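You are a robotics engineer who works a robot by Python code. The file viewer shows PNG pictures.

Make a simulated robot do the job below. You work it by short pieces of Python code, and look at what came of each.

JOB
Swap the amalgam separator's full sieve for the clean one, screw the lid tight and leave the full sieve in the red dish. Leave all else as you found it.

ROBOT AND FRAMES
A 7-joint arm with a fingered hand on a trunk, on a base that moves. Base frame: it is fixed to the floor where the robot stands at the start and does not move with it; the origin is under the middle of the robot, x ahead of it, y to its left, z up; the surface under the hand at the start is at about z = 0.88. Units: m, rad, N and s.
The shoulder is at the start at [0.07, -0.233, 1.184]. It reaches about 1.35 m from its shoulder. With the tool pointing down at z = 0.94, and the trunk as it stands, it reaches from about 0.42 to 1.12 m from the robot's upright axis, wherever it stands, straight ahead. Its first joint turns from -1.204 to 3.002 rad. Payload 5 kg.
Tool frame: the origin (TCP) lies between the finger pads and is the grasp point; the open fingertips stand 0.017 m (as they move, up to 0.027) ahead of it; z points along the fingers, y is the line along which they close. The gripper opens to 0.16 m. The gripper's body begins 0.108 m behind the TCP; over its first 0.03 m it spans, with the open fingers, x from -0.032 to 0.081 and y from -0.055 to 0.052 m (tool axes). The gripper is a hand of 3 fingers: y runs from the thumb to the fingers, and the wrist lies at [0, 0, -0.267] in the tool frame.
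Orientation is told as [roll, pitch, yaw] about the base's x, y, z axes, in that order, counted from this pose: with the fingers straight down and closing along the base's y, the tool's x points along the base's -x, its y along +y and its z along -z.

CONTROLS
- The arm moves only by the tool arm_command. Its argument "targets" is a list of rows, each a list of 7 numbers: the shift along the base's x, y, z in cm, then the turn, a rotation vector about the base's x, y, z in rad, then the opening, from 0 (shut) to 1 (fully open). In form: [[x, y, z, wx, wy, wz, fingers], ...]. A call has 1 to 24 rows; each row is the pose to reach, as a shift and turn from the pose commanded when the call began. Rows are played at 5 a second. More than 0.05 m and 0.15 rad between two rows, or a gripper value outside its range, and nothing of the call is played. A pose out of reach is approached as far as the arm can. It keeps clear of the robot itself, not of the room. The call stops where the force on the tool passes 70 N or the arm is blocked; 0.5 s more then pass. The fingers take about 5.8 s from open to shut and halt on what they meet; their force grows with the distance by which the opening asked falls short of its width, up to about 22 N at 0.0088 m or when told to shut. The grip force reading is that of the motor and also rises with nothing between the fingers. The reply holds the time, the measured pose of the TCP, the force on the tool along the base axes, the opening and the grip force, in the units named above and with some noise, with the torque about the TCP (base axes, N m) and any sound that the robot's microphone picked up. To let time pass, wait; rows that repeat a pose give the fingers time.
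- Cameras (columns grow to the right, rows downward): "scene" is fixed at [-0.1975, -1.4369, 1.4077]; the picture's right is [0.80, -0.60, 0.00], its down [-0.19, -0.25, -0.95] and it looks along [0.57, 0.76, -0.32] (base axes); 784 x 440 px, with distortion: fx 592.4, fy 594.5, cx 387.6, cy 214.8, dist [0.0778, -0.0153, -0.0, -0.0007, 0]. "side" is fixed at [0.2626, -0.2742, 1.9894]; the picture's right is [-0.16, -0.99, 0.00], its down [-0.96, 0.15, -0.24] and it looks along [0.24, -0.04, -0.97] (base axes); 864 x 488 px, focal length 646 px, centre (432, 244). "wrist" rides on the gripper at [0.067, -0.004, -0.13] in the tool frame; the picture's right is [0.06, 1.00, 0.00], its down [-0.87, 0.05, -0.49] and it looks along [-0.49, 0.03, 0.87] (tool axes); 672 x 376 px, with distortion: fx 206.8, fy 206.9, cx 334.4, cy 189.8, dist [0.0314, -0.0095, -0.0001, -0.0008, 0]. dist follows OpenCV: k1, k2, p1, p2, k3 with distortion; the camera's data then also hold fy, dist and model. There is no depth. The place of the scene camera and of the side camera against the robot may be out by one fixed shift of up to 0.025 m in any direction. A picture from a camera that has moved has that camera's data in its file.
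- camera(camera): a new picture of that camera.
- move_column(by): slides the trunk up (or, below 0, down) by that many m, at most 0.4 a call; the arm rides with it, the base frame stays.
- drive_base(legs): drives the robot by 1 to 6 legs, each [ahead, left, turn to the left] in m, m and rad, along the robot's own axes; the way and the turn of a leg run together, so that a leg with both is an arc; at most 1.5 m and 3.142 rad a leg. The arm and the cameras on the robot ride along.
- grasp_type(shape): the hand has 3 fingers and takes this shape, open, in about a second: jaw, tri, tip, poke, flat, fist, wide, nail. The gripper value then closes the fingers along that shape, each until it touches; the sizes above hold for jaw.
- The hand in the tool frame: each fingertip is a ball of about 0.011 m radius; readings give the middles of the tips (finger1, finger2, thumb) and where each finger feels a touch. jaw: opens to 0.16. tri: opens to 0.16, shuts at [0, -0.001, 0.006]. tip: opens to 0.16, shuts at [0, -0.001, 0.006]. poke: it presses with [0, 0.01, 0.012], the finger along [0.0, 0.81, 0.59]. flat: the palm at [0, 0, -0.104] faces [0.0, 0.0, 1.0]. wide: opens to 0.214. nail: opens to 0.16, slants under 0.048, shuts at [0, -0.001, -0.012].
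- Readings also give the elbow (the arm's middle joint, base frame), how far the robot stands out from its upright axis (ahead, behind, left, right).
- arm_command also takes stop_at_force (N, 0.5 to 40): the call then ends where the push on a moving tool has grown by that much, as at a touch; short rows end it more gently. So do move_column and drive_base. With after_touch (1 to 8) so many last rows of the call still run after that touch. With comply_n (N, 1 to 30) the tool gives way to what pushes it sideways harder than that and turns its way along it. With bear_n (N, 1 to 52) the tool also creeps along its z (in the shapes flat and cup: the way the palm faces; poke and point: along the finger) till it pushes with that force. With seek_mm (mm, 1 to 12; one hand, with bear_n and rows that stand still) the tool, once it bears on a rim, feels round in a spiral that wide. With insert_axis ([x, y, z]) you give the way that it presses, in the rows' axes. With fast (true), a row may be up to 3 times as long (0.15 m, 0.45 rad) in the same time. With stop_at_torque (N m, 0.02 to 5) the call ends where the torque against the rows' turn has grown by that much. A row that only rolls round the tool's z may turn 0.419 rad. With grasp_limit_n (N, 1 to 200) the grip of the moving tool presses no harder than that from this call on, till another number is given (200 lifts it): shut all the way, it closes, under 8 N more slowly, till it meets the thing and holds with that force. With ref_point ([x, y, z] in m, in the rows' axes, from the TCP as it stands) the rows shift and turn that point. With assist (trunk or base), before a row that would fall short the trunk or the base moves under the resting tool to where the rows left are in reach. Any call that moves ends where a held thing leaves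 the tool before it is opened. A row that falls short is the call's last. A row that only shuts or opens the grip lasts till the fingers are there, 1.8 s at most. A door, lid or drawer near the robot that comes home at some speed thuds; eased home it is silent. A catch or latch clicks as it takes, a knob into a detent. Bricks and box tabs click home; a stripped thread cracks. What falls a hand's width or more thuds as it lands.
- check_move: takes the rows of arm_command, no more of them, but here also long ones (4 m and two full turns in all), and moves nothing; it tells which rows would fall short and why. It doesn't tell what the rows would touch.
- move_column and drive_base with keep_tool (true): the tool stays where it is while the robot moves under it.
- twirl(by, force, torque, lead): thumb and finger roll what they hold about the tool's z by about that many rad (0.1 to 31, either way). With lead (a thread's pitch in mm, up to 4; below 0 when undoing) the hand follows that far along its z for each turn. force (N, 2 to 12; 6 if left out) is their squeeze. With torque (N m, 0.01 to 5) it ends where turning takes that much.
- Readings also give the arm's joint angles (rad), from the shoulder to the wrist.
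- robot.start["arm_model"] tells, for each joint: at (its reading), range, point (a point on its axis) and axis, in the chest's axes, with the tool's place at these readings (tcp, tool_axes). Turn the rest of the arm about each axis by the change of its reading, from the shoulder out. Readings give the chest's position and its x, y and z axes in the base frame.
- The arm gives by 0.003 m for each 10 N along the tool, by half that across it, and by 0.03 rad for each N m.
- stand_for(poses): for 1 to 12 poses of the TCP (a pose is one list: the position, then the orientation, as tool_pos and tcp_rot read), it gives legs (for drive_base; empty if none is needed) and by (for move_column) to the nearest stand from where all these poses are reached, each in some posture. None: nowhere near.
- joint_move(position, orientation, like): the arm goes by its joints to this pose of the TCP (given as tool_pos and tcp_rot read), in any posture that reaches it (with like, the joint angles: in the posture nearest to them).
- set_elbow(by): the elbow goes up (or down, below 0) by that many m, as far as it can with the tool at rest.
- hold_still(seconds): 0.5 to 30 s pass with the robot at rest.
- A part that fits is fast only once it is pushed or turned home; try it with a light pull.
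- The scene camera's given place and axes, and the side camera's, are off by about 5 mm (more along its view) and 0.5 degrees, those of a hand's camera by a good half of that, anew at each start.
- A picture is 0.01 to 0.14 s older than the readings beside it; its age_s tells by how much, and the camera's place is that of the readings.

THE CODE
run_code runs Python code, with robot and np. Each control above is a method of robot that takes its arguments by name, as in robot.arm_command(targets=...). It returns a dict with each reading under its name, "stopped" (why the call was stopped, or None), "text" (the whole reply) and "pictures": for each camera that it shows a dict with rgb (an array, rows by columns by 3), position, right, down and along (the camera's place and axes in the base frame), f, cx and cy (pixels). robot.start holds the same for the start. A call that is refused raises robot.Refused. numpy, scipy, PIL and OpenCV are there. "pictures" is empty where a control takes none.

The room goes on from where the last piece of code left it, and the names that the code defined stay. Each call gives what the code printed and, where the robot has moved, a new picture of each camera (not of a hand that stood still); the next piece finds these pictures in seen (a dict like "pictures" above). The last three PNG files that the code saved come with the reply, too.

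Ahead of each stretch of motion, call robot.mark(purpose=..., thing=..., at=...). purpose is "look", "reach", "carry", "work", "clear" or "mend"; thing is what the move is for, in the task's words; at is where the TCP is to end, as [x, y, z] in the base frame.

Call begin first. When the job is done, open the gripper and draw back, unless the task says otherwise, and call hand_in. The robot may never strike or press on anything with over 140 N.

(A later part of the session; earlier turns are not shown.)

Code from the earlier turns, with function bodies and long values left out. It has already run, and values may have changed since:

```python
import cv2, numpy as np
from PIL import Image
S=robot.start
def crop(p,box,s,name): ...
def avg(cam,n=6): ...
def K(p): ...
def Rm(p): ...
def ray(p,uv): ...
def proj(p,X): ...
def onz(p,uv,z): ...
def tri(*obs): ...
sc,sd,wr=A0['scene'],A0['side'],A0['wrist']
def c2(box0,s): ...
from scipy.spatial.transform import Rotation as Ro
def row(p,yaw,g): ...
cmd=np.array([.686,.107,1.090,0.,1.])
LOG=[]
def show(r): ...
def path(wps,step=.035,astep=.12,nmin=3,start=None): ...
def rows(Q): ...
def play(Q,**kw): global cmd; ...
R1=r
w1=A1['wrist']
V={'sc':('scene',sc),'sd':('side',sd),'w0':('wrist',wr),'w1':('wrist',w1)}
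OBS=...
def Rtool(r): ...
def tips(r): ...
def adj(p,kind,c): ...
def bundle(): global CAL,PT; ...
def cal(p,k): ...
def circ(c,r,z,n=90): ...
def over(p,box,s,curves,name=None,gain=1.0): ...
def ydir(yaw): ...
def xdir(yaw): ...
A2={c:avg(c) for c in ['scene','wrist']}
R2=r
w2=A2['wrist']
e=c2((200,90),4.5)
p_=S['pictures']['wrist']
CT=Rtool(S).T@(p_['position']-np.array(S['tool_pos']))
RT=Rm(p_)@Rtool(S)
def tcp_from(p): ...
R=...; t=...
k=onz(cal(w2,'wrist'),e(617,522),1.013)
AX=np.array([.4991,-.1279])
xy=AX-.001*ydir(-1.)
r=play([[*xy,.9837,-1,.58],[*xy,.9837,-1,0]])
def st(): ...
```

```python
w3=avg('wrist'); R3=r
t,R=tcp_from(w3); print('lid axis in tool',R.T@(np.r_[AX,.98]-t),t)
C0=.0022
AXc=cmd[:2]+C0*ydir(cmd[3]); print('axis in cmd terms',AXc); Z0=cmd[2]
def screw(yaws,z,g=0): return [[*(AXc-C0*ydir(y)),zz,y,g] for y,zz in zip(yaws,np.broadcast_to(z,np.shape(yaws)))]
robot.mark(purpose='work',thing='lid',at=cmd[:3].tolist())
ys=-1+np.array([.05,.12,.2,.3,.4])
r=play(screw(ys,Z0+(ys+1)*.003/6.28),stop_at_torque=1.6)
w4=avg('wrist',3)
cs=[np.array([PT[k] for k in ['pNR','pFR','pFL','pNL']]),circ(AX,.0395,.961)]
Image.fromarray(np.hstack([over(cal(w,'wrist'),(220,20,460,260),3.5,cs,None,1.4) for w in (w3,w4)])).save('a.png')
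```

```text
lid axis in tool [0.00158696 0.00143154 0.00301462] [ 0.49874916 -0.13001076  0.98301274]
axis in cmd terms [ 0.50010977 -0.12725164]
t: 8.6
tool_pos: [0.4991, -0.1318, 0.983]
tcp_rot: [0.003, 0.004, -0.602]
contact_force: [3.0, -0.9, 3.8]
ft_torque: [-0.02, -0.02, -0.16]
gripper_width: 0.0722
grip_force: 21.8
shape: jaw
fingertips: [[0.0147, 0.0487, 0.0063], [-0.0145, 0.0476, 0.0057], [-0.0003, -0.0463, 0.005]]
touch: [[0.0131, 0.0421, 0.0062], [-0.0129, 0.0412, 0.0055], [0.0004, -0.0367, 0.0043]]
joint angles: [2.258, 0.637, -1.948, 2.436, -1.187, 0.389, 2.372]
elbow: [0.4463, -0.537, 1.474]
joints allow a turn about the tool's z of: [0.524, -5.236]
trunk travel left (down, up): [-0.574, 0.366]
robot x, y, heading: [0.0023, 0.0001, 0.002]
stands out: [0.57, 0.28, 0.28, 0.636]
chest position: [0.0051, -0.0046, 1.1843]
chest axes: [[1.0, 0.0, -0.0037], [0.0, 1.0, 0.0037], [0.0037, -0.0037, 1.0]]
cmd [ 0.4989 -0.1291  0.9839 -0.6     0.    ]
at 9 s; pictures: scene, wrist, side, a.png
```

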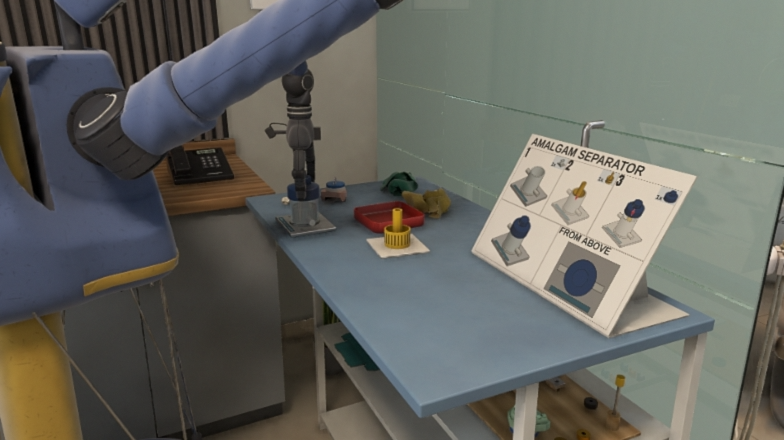

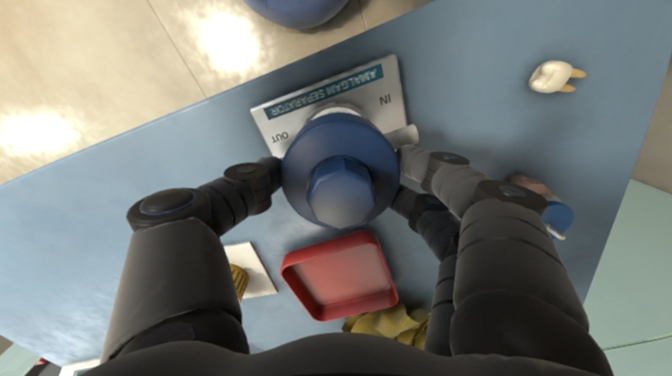

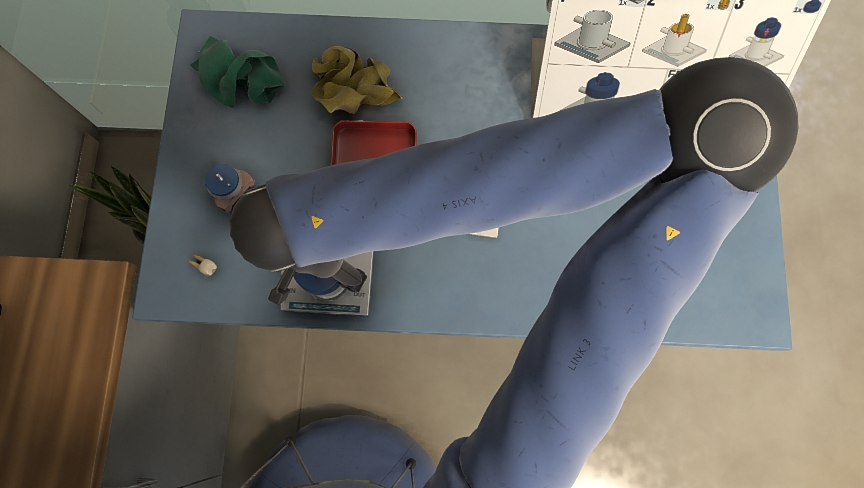

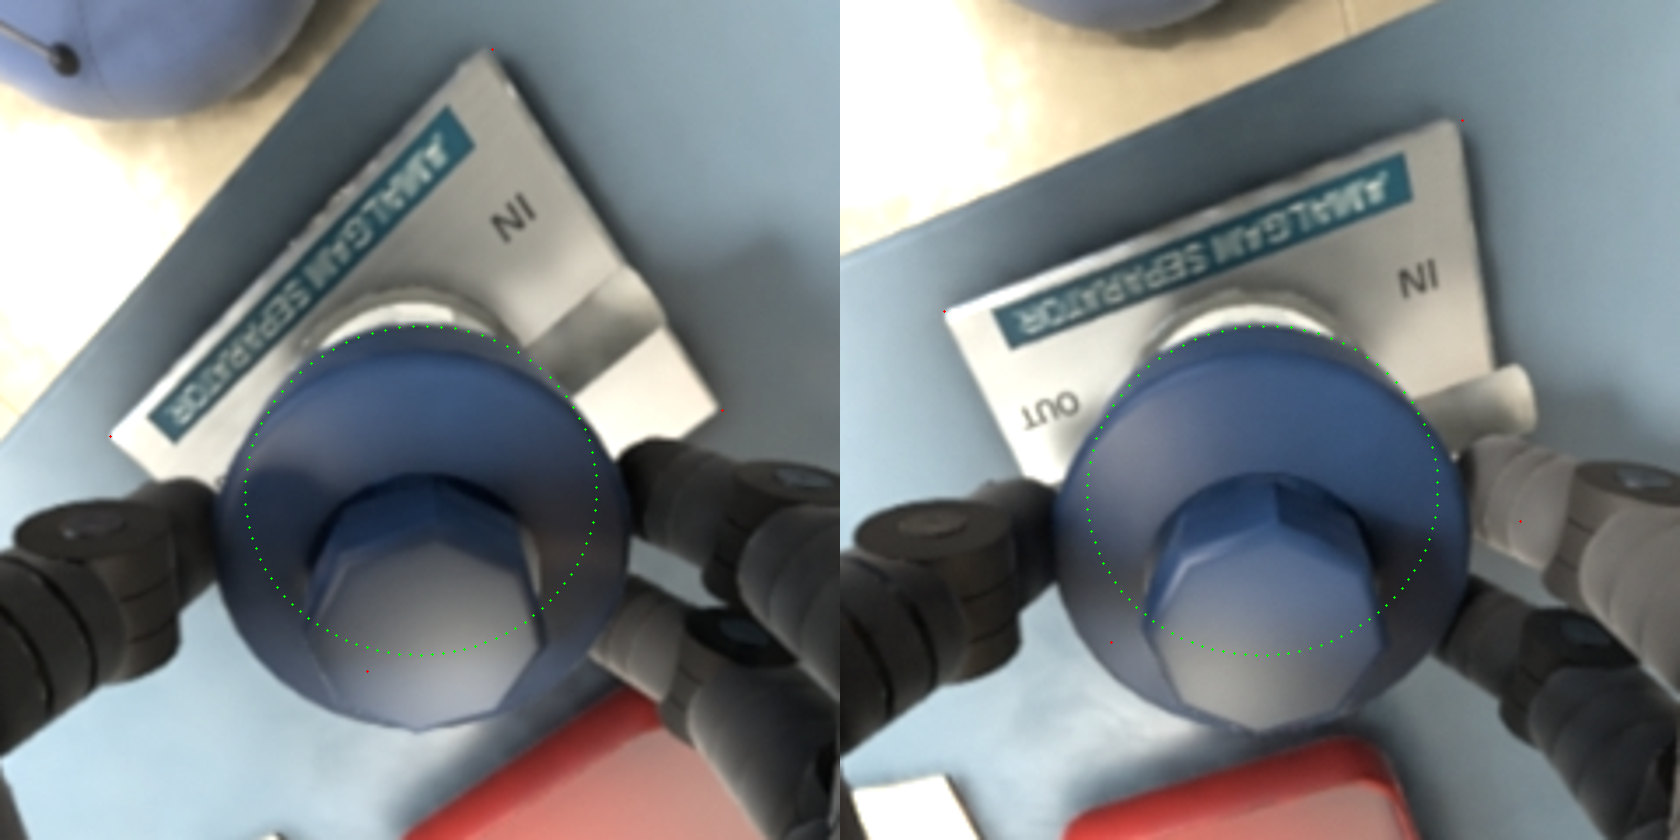

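```python
robot.mark(purpose='work',thing='lid',at=[*AXc.tolist(),.986])
ys=np.linspace(-.6,2.5,23)[1:]
r=play(screw(ys,Z0+.0005+(ys+1)*.004/6.28),stop_at_torque=1.0)
```

```text
t: 13.3
tool_pos: [0.5005, -0.1263, 0.9846]
tcp_rot: [0.0, -0.005, 2.505]
contact_force: [3.2, 3.1, -2.9]
ft_torque: [0.1, -0.1, 0.0]
gripper_width: 0.0721
grip_force: 21.7
shape: jaw
fingertips: [[0.0147, 0.0487, 0.0063], [-0.0145, 0.0476, 0.0057], [0.0001, -0.0471, 0.005]]
touch: [[0.0132, 0.0408, 0.0062], [-0.0132, 0.0403, 0.0055], [0.001, -0.0386, 0.0047]]
joint angles: [2.29, 0.618, -1.986, 2.428, -1.152, 0.396, -0.735]
elbow: [0.4398, -0.5319, 1.4879]
joints allow a turn about the tool's z of: [3.665, -2.269]
trunk travel left (down, up): [-0.574, 0.366]
robot x, y, heading: [0.0023, 0.0001, 0.002]
stands out: [0.583, 0.28, 0.28, 0.628]
chest position: [0.0047, -0.0035, 1.1833]
chest axes: [[1.0, 0.0, -0.0041], [0.0, 1.0, 0.0032], [0.0041, -0.0032, 1.0]]
cmd [ 0.5014 -0.1255  0.9864  2.5     0.    ]
at 13 s; pictures: scene, wrist, side
```

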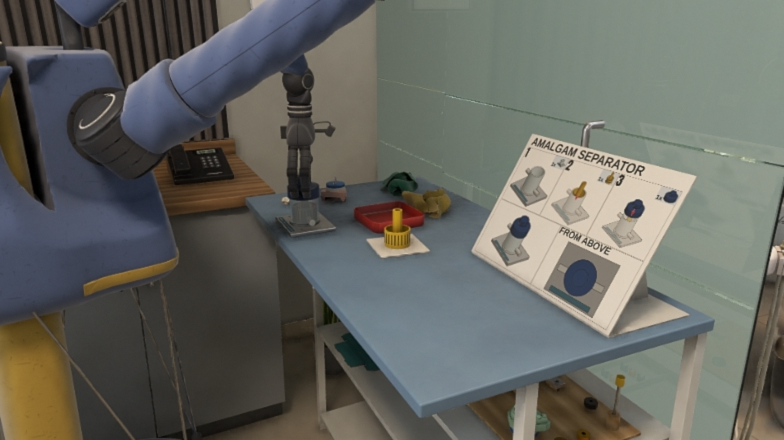

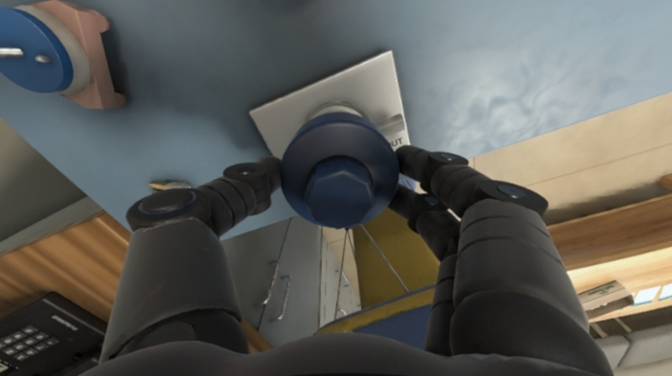

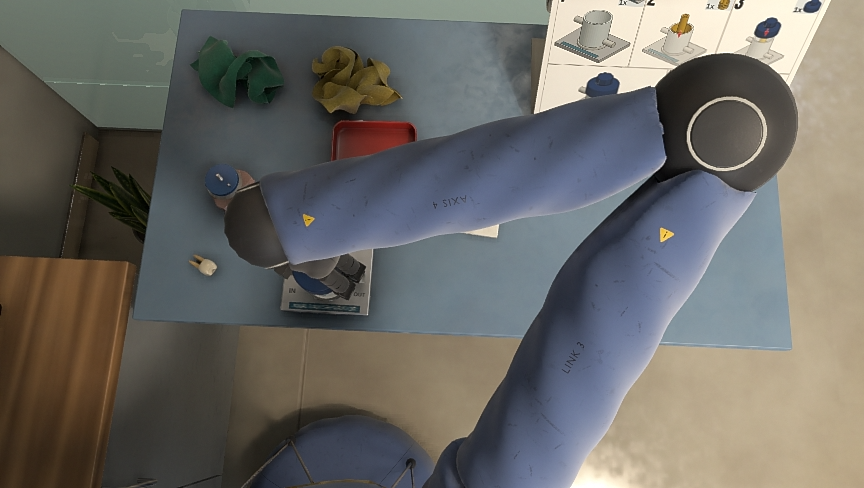

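```python
w5=avg('wrist',3); R5=r
robot.mark(purpose='work',thing='lid',at=[*AXc.tolist(),.988])
ys=np.linspace(2.5,4.6,16)[1:]
AXc=AXc+[.0003,.0003]
r=play(screw(ys,Z0+.001+(ys+1)*.004/6.28),stop_at_torque=1.0)
w6=avg('wrist',3); R6=r
```

```text
t: 16.6
tool_pos: [0.4971, -0.1283, 0.9867]
tcp_rot: [-0.002, 0.003, -1.685]
contact_force: [-0.3, 3.6, -2.8]
ft_torque: [0.01, 0.03, 0.0]
gripper_width: 0.0721
grip_force: 22.2
shape: jaw
fingertips: [[0.0147, 0.0487, 0.0063], [-0.0145, 0.0476, 0.0057], [0.0001, -0.0466, 0.0058]]
touch: [[0.0131, 0.0406, 0.0058], [-0.013, 0.0401, 0.0049], [0.001, -0.0371, 0.0042]]
joint angles: [2.313, 0.616, -2.007, 2.436, -1.131, 0.398, -2.822]
elbow: [0.4318, -0.5302, 1.4933]
joints allow a turn about the tool's z of: [5.76, -0.175]
trunk travel left (down, up): [-0.574, 0.366]
robot x, y, heading: [0.0023, 0.0001, 0.002]
stands out: [0.587, 0.28, 0.28, 0.628]
chest position: [0.0043, -0.004, 1.1824]
chest axes: [[1.0, 0.0, -0.0036], [0.0, 1.0, 0.0036], [0.0036, -0.0036, 1.0]]
cmd [ 0.4982 -0.1267  0.9883  4.6     0.    ]
at 17 s; pictures: scene, wrist, side
```

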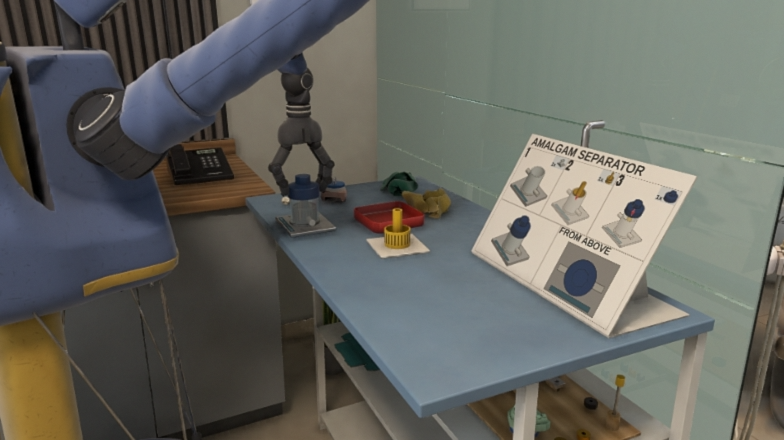

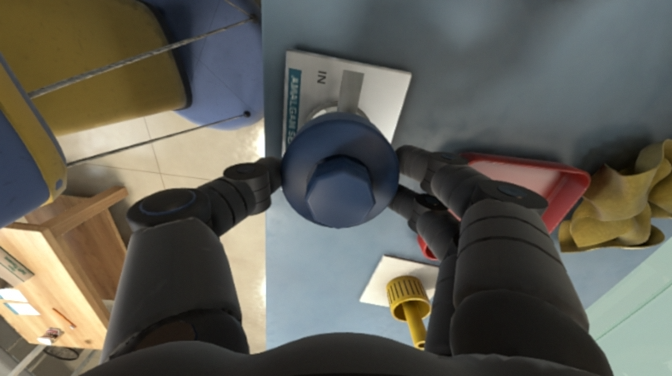

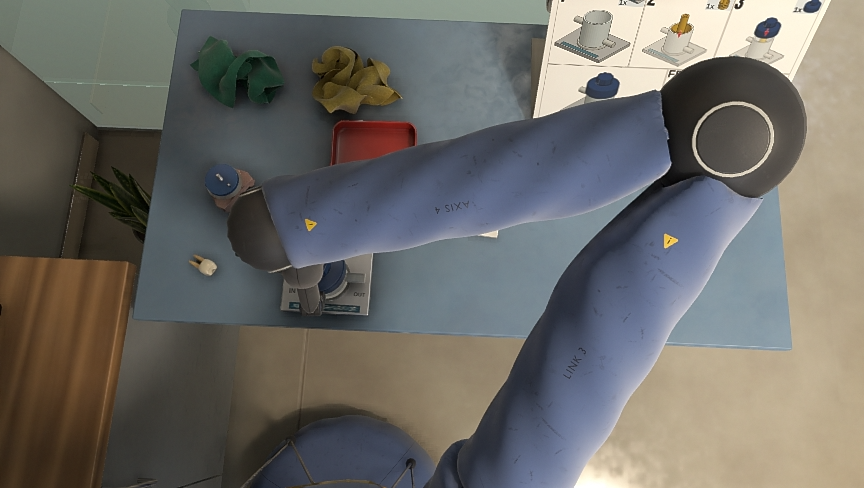

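```python
robot.mark(purpose='work',thing='lid',at=[*cmd[:2].tolist(),1.0])
c_before=cmd.copy()
r=play([[cmd[0],cmd[1]+.0005,cmd[2]+d,cmd[3],0] for d in [.001,.002,.003,.004,.006,.009,.013]],stop_at_force=5)
```

```text
t: 17.6
tool_pos: [0.4969, -0.1281, 0.9865]
tcp_rot: [-0.002, 0.003, -1.686]
contact_force: [1.7, -0.9, -1.0]
ft_torque: [0.02, 0.04, -0.02]
gripper_width: 0.0721
grip_force: 22.2
shape: jaw
fingertips: [[0.0147, 0.0487, 0.0063], [-0.0145, 0.0476, 0.0057], [0.0001, -0.0466, 0.0058]]
touch: [[0.0127, 0.0411, 0.0064], [-0.0129, 0.0412, 0.0063], [0.0008, -0.0382, 0.0052]]
joint angles: [2.311, 0.614, -2.005, 2.436, -1.133, 0.396, -2.817]
elbow: [0.4331, -0.5308, 1.4962]
joints allow a turn about the tool's z of: [5.76, -0.175]
trunk travel left (down, up): [-0.573, 0.367]
robot x, y, heading: [0.0023, 0.0001, 0.002]
stands out: [0.587, 0.28, 0.28, 0.627]
chest position: [0.0044, -0.0041, 1.1825]
chest axes: [[1.0, 0.0, -0.0037], [0.0, 1.0, 0.0036], [0.0037, -0.0036, 1.0]]
stopped in row 3: the force on the tool changed by as much as was asked; the commanded pose now lies on the row's line, as far along as the tool got
!! cmd must be re-synced
cmd [ 0.4969 -0.1281  0.9865  4.5972  0.    ]
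at 18 s; pictures: scene, wrist, side
```

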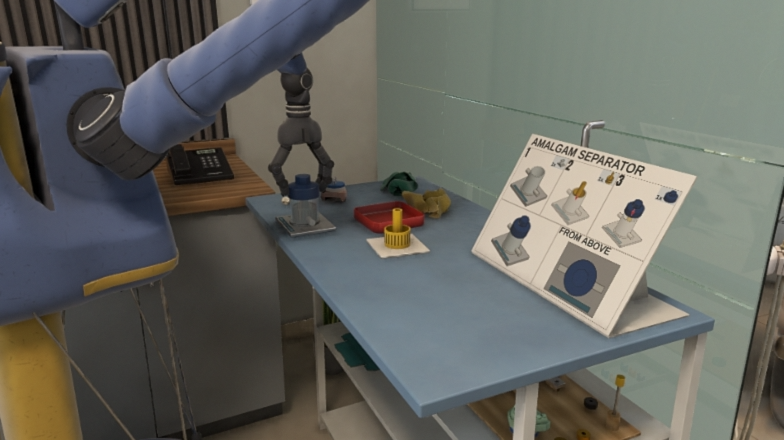

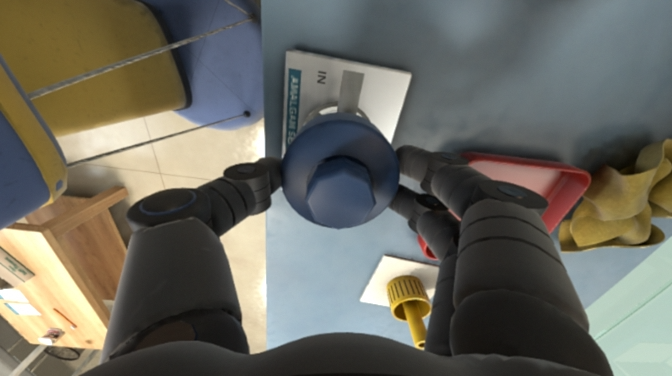

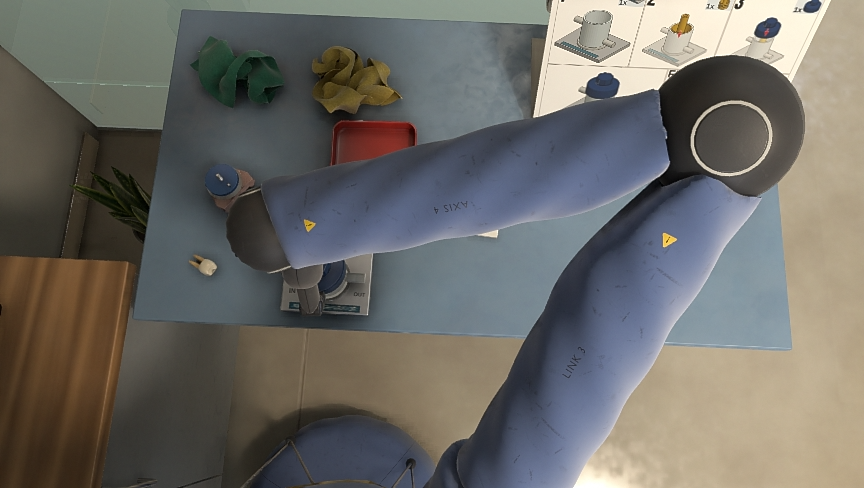

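```python
AXc=np.array([.4997,-.1288]); C0=.0023
cmd[:]=[.4978,-.1277,.9868,4.6,0]
robot.mark(purpose='reach',thing='lid',at=[*AXc.tolist(),.987])
n=16; w=np.ones(n); w[[0,-1]]=.4; w[[1,-2]]=.8
ys=4.6-5.6*np.cumsum(w)/w.sum()
Q=[[*cmd[:4],.61]]+[[*cmd[:3],y,.61] for y in ys]+screw([-1.],cmd[2],.57)+screw([-1.],cmd[2],0)
r=play(Q)
```

```text
t: 23.9
tool_pos: [0.4976, -0.1315, 0.986]
tcp_rot: [0.001, 0.003, -0.998]
contact_force: [0.7, 1.9, 0.0]
ft_torque: [0.05, -0.03, -0.02]
gripper_width: 0.0724
grip_force: 22.0
shape: jaw
fingertips: [[0.0153, 0.0481, 0.0063], [-0.0153, 0.0489, 0.0061], [0.0001, -0.0466, 0.0058]]
touch: [[0.0125, 0.0411, 0.0057], [-0.014, 0.0403, 0.0062], [-0.0011, -0.0378, 0.0049]]
joint angles: [2.267, 0.635, -1.948, 2.436, -1.187, 0.394, 2.77]
elbow: [0.4413, -0.5379, 1.4733]
joints allow a turn about the tool's z of: [0.175, -5.76]
trunk travel left (down, up): [-0.573, 0.367]
robot x, y, heading: [0.0023, 0.0001, 0.002]
stands out: [0.586, 0.28, 0.28, 0.635]
chest position: [0.0044, -0.0039, 1.1822]
chest axes: [[1.0, 0.0, -0.0037], [0.0, 1.0, 0.0035], [0.0037, -0.0035, 1.0]]
cmd [ 0.4978 -0.13    0.9868 -1.      0.    ]
at 24 s; pictures: scene, wrist, side
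```

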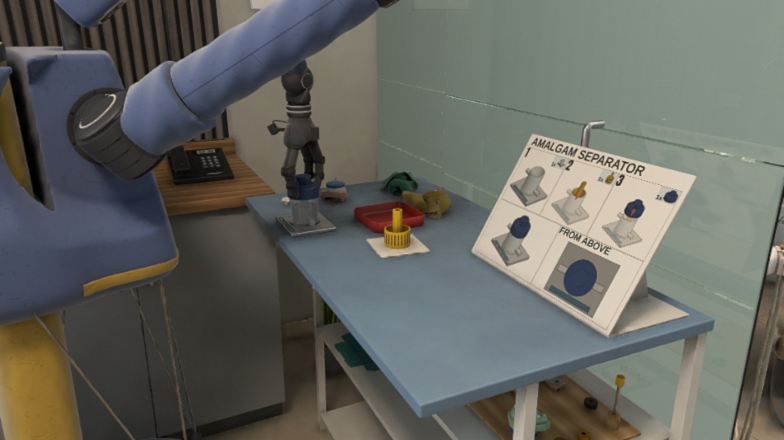

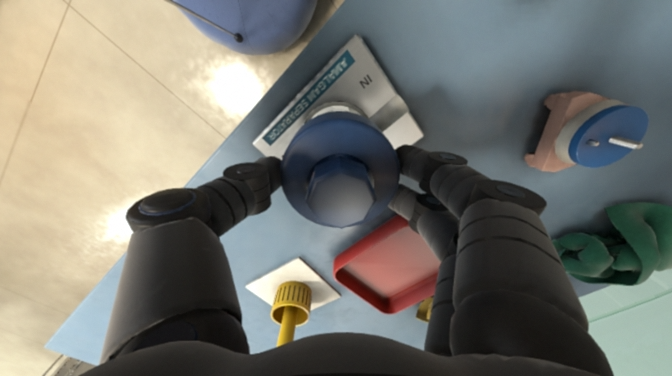

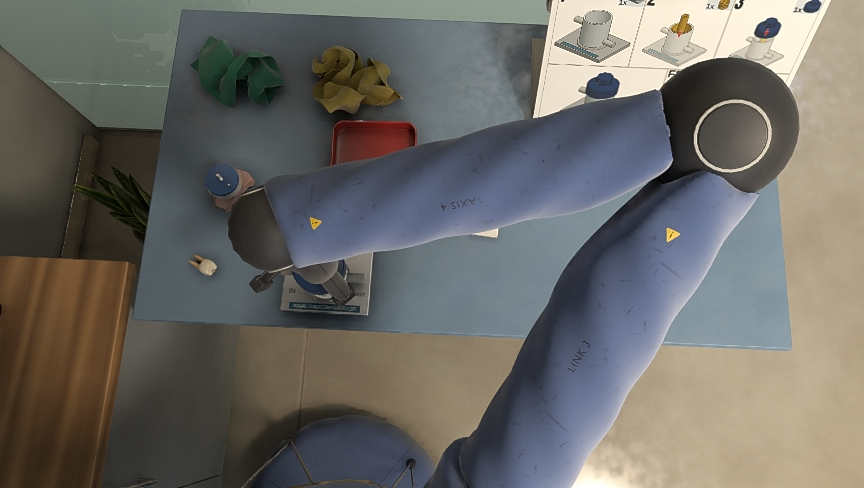

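```python
w7=avg('wrist',3); R7=r
robot.mark(purpose='work',thing='lid',at=[*AXc.tolist(),.99])
ys=np.linspace(-1,1.6,20)[1:]
AXc=AXc+[0,.0005]
zs=.9868+np.minimum((ys+1)*.002,.0014)+(ys+1)*.004/6.28
r=play(screw(ys,zs),stop_at_torque=1.0)
w8=avg('wrist',3); R8=r
```

```text
t: 28.1
tool_pos: [0.5027, -0.1284, 0.9877]
tcp_rot: [0.001, -0.004, 1.598]
contact_force: [0.8, 6.7, -6.7]
ft_torque: [0.01, -0.05, -0.03]
gripper_width: 0.0723
grip_force: 22.2
shape: jaw
fingertips: [[0.0154, 0.0468, 0.0056], [-0.0157, 0.0486, 0.0064], [-0.0008, -0.0472, 0.005]]
touch: [[0.0124, 0.0397, 0.0056], [-0.0146, 0.0401, 0.0059], [-0.0014, -0.0391, 0.005]]
joint angles: [2.288, 0.627, -1.974, 2.428, -1.164, 0.403, 0.168]
elbow: [0.4396, -0.5378, 1.4858]
joints allow a turn about the tool's z of: [2.793, -3.142]
trunk travel left (down, up): [-0.573, 0.367]
robot x, y, heading: [0.0023, 0.0001, 0.002]
stands out: [0.593, 0.28, 0.28, 0.631]
chest position: [0.0035, -0.0031, 1.1814]
chest axes: [[1.0, 0.0001, -0.0041], [-0.0001, 1.0, 0.0031], [0.0041, -0.0031, 1.0]]
cmd [ 0.502  -0.1282  0.9899  1.6     0.    ]
at 28 s; pictures: scene, wrist, side
```

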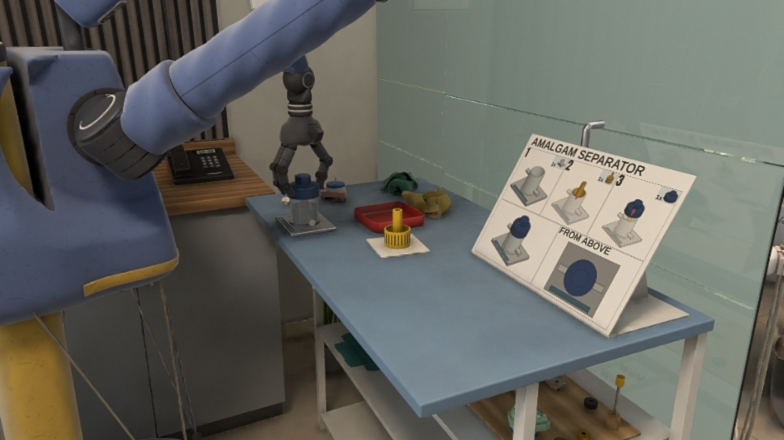

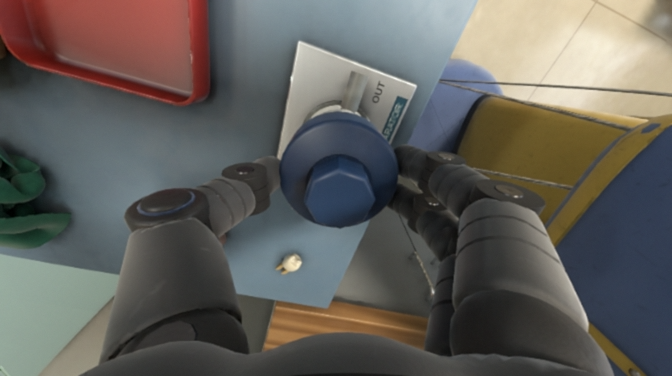

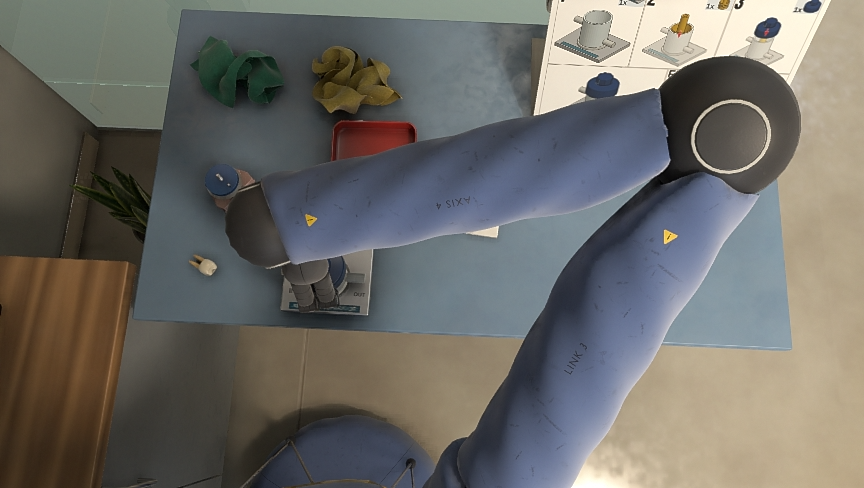

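```python
robot.mark(purpose='work',thing='lid',at=[*AXc.tolist(),.991])
ys=np.linspace(1.6,4.6,22)[1:]
AXc=AXc+[0.0001,.0007]
zs=.9899+(ys-1.6)*.003/6.28
r=play(screw(ys,zs),stop_at_torque=1.0)
w9=avg('wrist',3); R9=r
```

```text
t: 32.7
tool_pos: [0.4981, -0.1287, 0.9899]
tcp_rot: [0.001, -0.003, -1.678]
contact_force: [1.2, -4.4, -4.1]
ft_torque: [0.01, -0.02, -0.05]
gripper_width: 0.0723
grip_force: 21.7
shape: jaw
fingertips: [[0.0147, 0.0479, 0.0057], [-0.0157, 0.0486, 0.0064], [-0.0008, -0.0472, 0.005]]
touch: [[0.0129, 0.04, 0.006], [-0.0144, 0.0411, 0.0058], [-0.0013, -0.0378, 0.0051]]
joint angles: [2.316, 0.611, -2.002, 2.436, -1.136, 0.403, -2.824]
elbow: [0.4314, -0.5273, 1.4979]
joints allow a turn about the tool's z of: [5.76, -0.175]
trunk travel left (down, up): [-0.573, 0.367]
robot x, y, heading: [0.0023, 0.0001, 0.002]
stands out: [0.586, 0.28, 0.28, 0.625]
chest position: [0.0043, -0.0049, 1.1834]
chest axes: [[1.0, 0.0, -0.0038], [0.0001, 1.0, 0.004], [0.0038, -0.004, 1.0]]
cmd [ 0.4975 -0.1273  0.9913  4.6     0.    ]
at 33 s; pictures: scene, wrist, side
```

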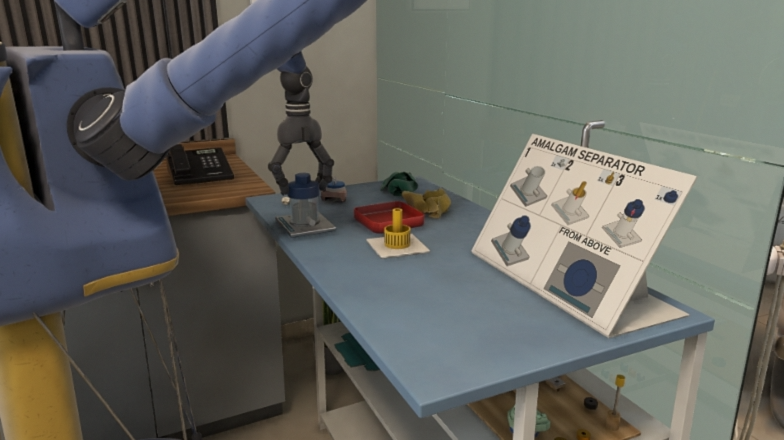

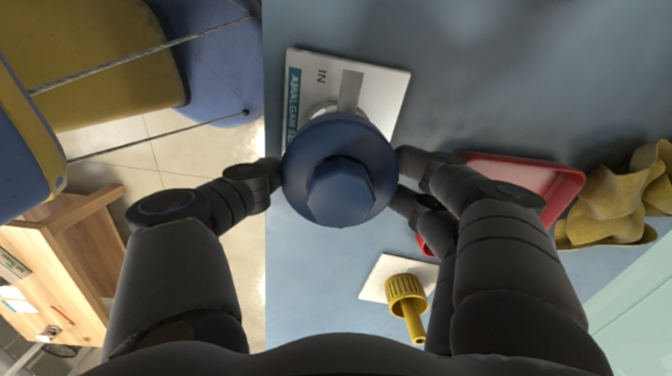

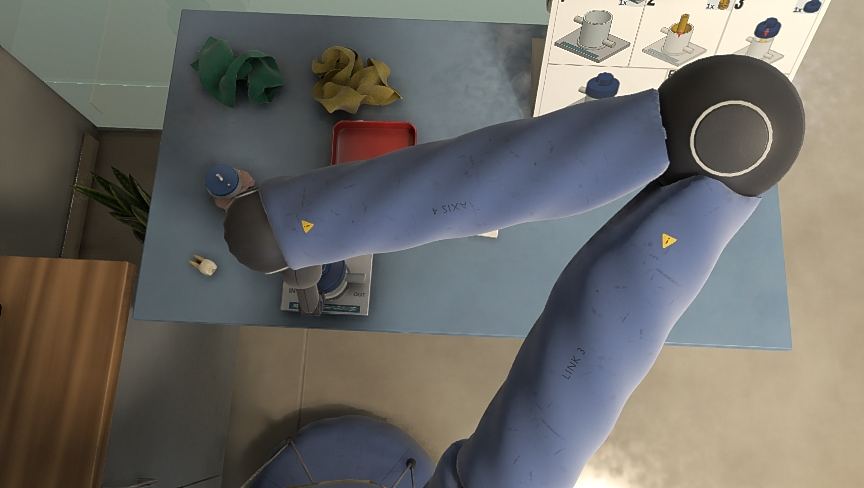

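```python
AXc=np.array([.5000,-.1280])
robot.mark(purpose='reach',thing='lid',at=[*AXc.tolist(),.990])
n=16; w=np.ones(n); w[[0,-1]]=.4; w[[1,-2]]=.8
ys=4.6-5.6*np.cumsum(w)/w.sum()
p=np.r_[cmd[:2],.9902]
Q=[[*p,4.6,.61]]+[[*p,y,.61] for y in ys]+screw([-1.],p[2],.57)+screw([-1.],p[2],0)
Q=[[*p,4.6,0]]+Q
r=play(Q)
assert r['stopped'] is None and r['grip_force']>18 and np.linalg.norm(r['contact_force'])<9
robot.mark(purpose='work',thing='lid',at=[*AXc.tolist(),.993])
ys=np.linspace(-1,1.2,17)[1:]
zs=.9902+np.minimum((ys+1)*.002,.0014)+(ys+1)*.004/6.28
r=play(screw(ys,zs),stop_at_torque=1.0)
w10=avg('wrist',3); R10=r
```

```text
t: 39.1
tool_pos: [0.4962, -0.1289, 0.9906]
tcp_rot: [0.001, 0.002, -0.999]
contact_force: [0.6, 0.2, 0.9]
ft_torque: [0.0, -0.03, 0.05]
gripper_width: 0.0723
grip_force: 22.1
shape: jaw
fingertips: [[0.0147, 0.0487, 0.0064], [-0.015, 0.0492, 0.0061], [-0.0002, -0.046, 0.0048]]
touch: [[0.0119, 0.042, 0.006], [-0.012, 0.0415, 0.0066], [0.0011, -0.0377, 0.0046]]
joint angles: [2.274, 0.632, -1.946, 2.438, -1.183, 0.401, 2.775]
elbow: [0.4409, -0.5382, 1.4786]
joints allow a turn about the tool's z of: [0.175, -5.76]
trunk travel left (down, up): [-0.573, 0.367]
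robot x, y, heading: [0.0023, 0.0001, 0.002]
stands out: [0.584, 0.28, 0.28, 0.633]
chest position: [0.0042, -0.0044, 1.1834]
chest axes: [[1.0, 0.0, -0.0037], [0.0, 1.0, 0.0035], [0.0037, -0.0035, 1.0]]
cmd [ 0.4981 -0.1292  0.9902 -1.      0.    ]
t: 42.7
tool_pos: [0.5014, -0.1306, 0.9923]
tcp_rot: [0.004, -0.005, 1.203]
contact_force: [-0.1, -0.1, -0.7]
ft_torque: [-0.03, 0.0, 0.01]
gripper_width: 0.0718
grip_force: 22.0
shape: jaw
fingertips: [[0.0149, 0.0482, 0.0059], [-0.0151, 0.0475, 0.0066], [-0.0006, -0.0475, 0.005]]
touch: [[0.0107, 0.0417, 0.0052], [-0.0121, 0.0411, 0.0064], [0.0019, -0.0379, 0.0054]]
joint angles: [2.29, 0.632, -1.969, 2.424, -1.169, 0.41, 0.557]
elbow: [0.4382, -0.5361, 1.4816]
joints allow a turn about the tool's z of: [2.443, -3.491]
trunk travel left (down, up): [-0.573, 0.367]
robot x, y, heading: [0.0023, 0.0001, 0.002]
stands out: [0.592, 0.28, 0.28, 0.635]
chest position: [0.0041, -0.0047, 1.1833]
chest axes: [[1.0, 0.0, -0.0036], [0.0, 1.0, 0.0038], [0.0036, -0.0038, 1.0]]
cmd [ 0.5021 -0.1288  0.993   1.2     0.    ]
at 43 s; pictures: scene, wrist, side
```

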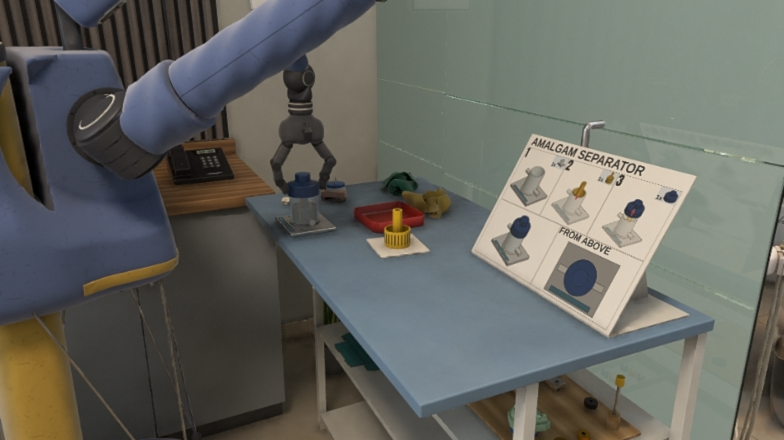

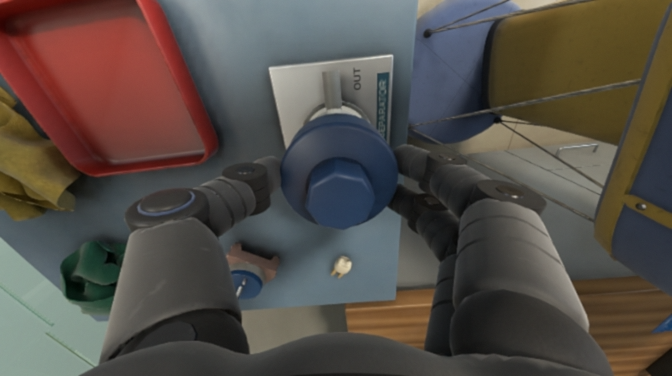

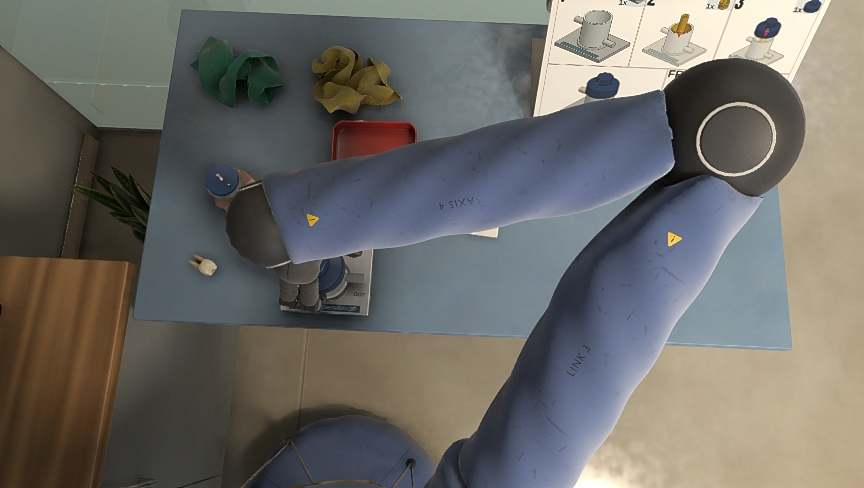

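```python
LP=np.array([.50,-.278])
print(robot.check_move(targets=rows([[cmd[0],cmd[1],1.04,1.2,0],[*LP,1.02,1.5,0],[*LP,.90,1.6,0]]))['text'])
robot.mark(purpose='carry',thing='lid',at=[*LP.tolist(),.904])
r=play([[cmd[0],cmd[1]+.0005,cmd[2]+d,cmd[3],0] for d in [.002,.005,.010,.015,.02,.025,.03]],stop_at_force=6)
```

```text
every row is in reach
fingertips at the last pose, as now bent (base frame): [[0.452, -0.295, 0.894], [0.451, -0.265, 0.894], [0.546, -0.277, 0.895]]
t: 44.5
tool_pos: [0.5012, -0.1293, 1.0251]
tcp_rot: [0.005, -0.006, 1.203]
contact_force: [0.3, -0.2, -0.8]
ft_torque: [0.02, 0.01, 0.01]
gripper_width: 0.0718
grip_force: 22.4
shape: jaw
fingertips: [[0.0149, 0.0482, 0.0059], [-0.0151, 0.0475, 0.0066], [-0.0006, -0.0475, 0.005]]
touch: [[0.0109, 0.0412, 0.0058], [-0.0119, 0.0414, 0.0059], [0.0009, -0.0383, 0.005]]
joint angles: [2.339, 0.637, -1.948, 2.41, -1.18, 0.478, 0.552]
elbow: [0.4188, -0.5398, 1.503]
joints allow a turn about the tool's z of: [2.443, -3.491]
trunk travel left (down, up): [-0.573, 0.367]
robot x, y, heading: [0.0023, 0.0001, 0.002]
stands out: [0.591, 0.28, 0.28, 0.636]
chest position: [0.0051, -0.0048, 1.1836]
chest axes: [[1.0, 0.0, -0.0034], [0.0, 1.0, 0.0037], [0.0034, -0.0037, 1.0]]
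cmd [ 0.5021 -0.1283  1.023   1.2     0.    ]
at 45 s; pictures: scene, wrist, side
```

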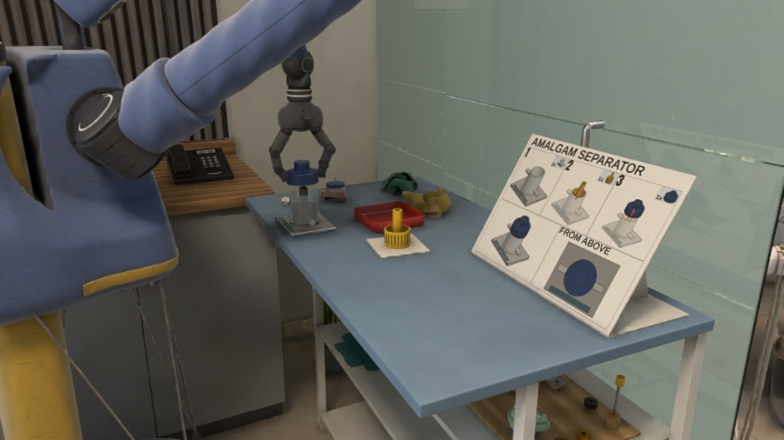

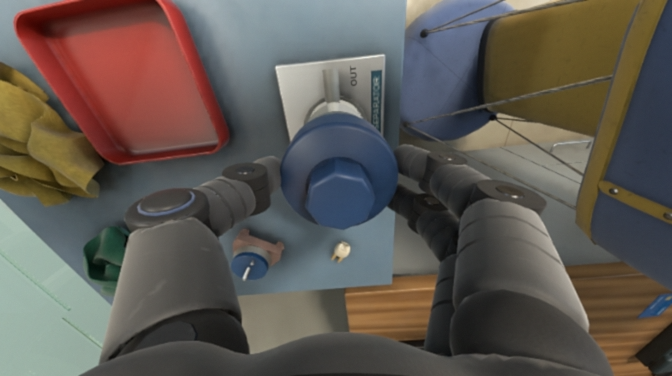

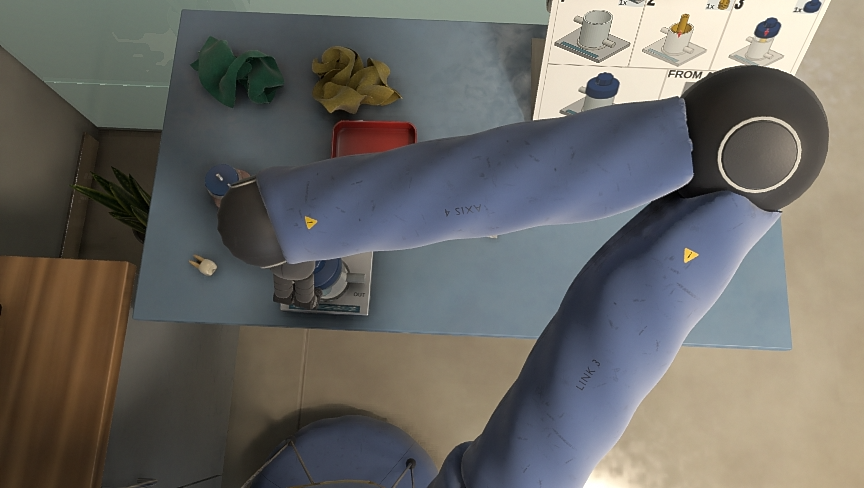

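```python
s3=avg('scene'); w11=avg('wrist',3)
cs=[circ(AX,.011,.985),circ(AX,.036,.968),circ(AX,.0395,1.002)]
Image.fromarray(np.hstack([over(cal(s3,'scene'),(275,150,335,240),13,c_,None,1.6) for c_ in ([],cs)])).save('a.png')
```

```text
at 45 s; pictures: a.png
```

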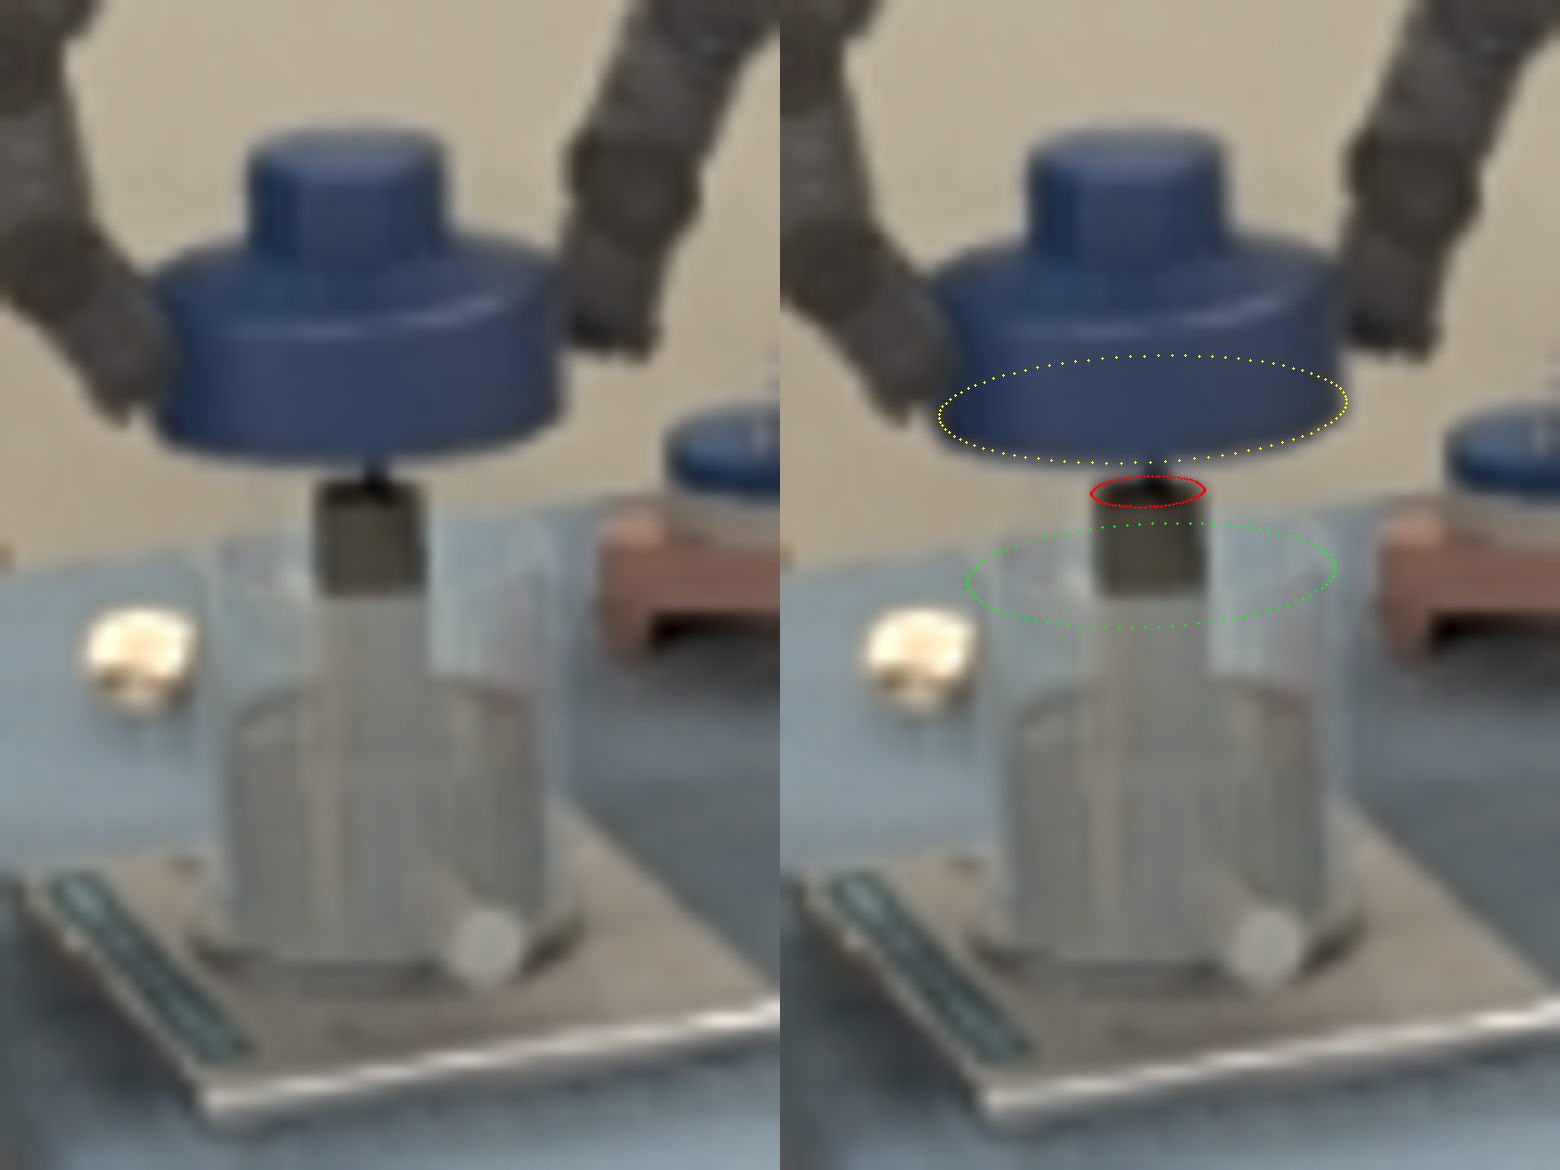

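```python
o,v=ray(cal(s3,'scene'),(275+375/13-.5,150+470/13-.5))
L=np.array([o+v*t for t in np.arange(1.4,3.0,.02)])
over(cal(sd,'side'),(0,100,360,330),3.5,[L],'a.png',1.6)
over(cal(wr,'wrist'),(300,40,520,240),5,[L],'b.png',1.6)
for t in np.arange(2,2.8,.1): X=o+v*t; print(X.round(2),proj(cal(sd,'side'),X).round(),proj(cal(wr,'wrist'),X).round())
```

```text
[0.71 0.26 0.86] [[ 99. 199.]] [[424. 140.]]
[0.76 0.35 0.84] [[ 59. 187.]] [[455. 162.]]
[0.8  0.43 0.81] [[ 22. 175.]] [[479. 179.]]
[0.85 0.52 0.78] [[-14. 165.]] [[499. 193.]]
[0.9  0.6  0.76] [[-48. 154.]] [[516. 204.]]
[0.94 0.68 0.73] [[-80. 145.]] [[530. 214.]]
[0.99 0.77 0.7 ] [[-111.  135.]] [[542. 222.]]
[1.03 0.85 0.68] [[-140.  127.]] [[552. 229.]]
at 45 s; pictures: a.png, b.png
```

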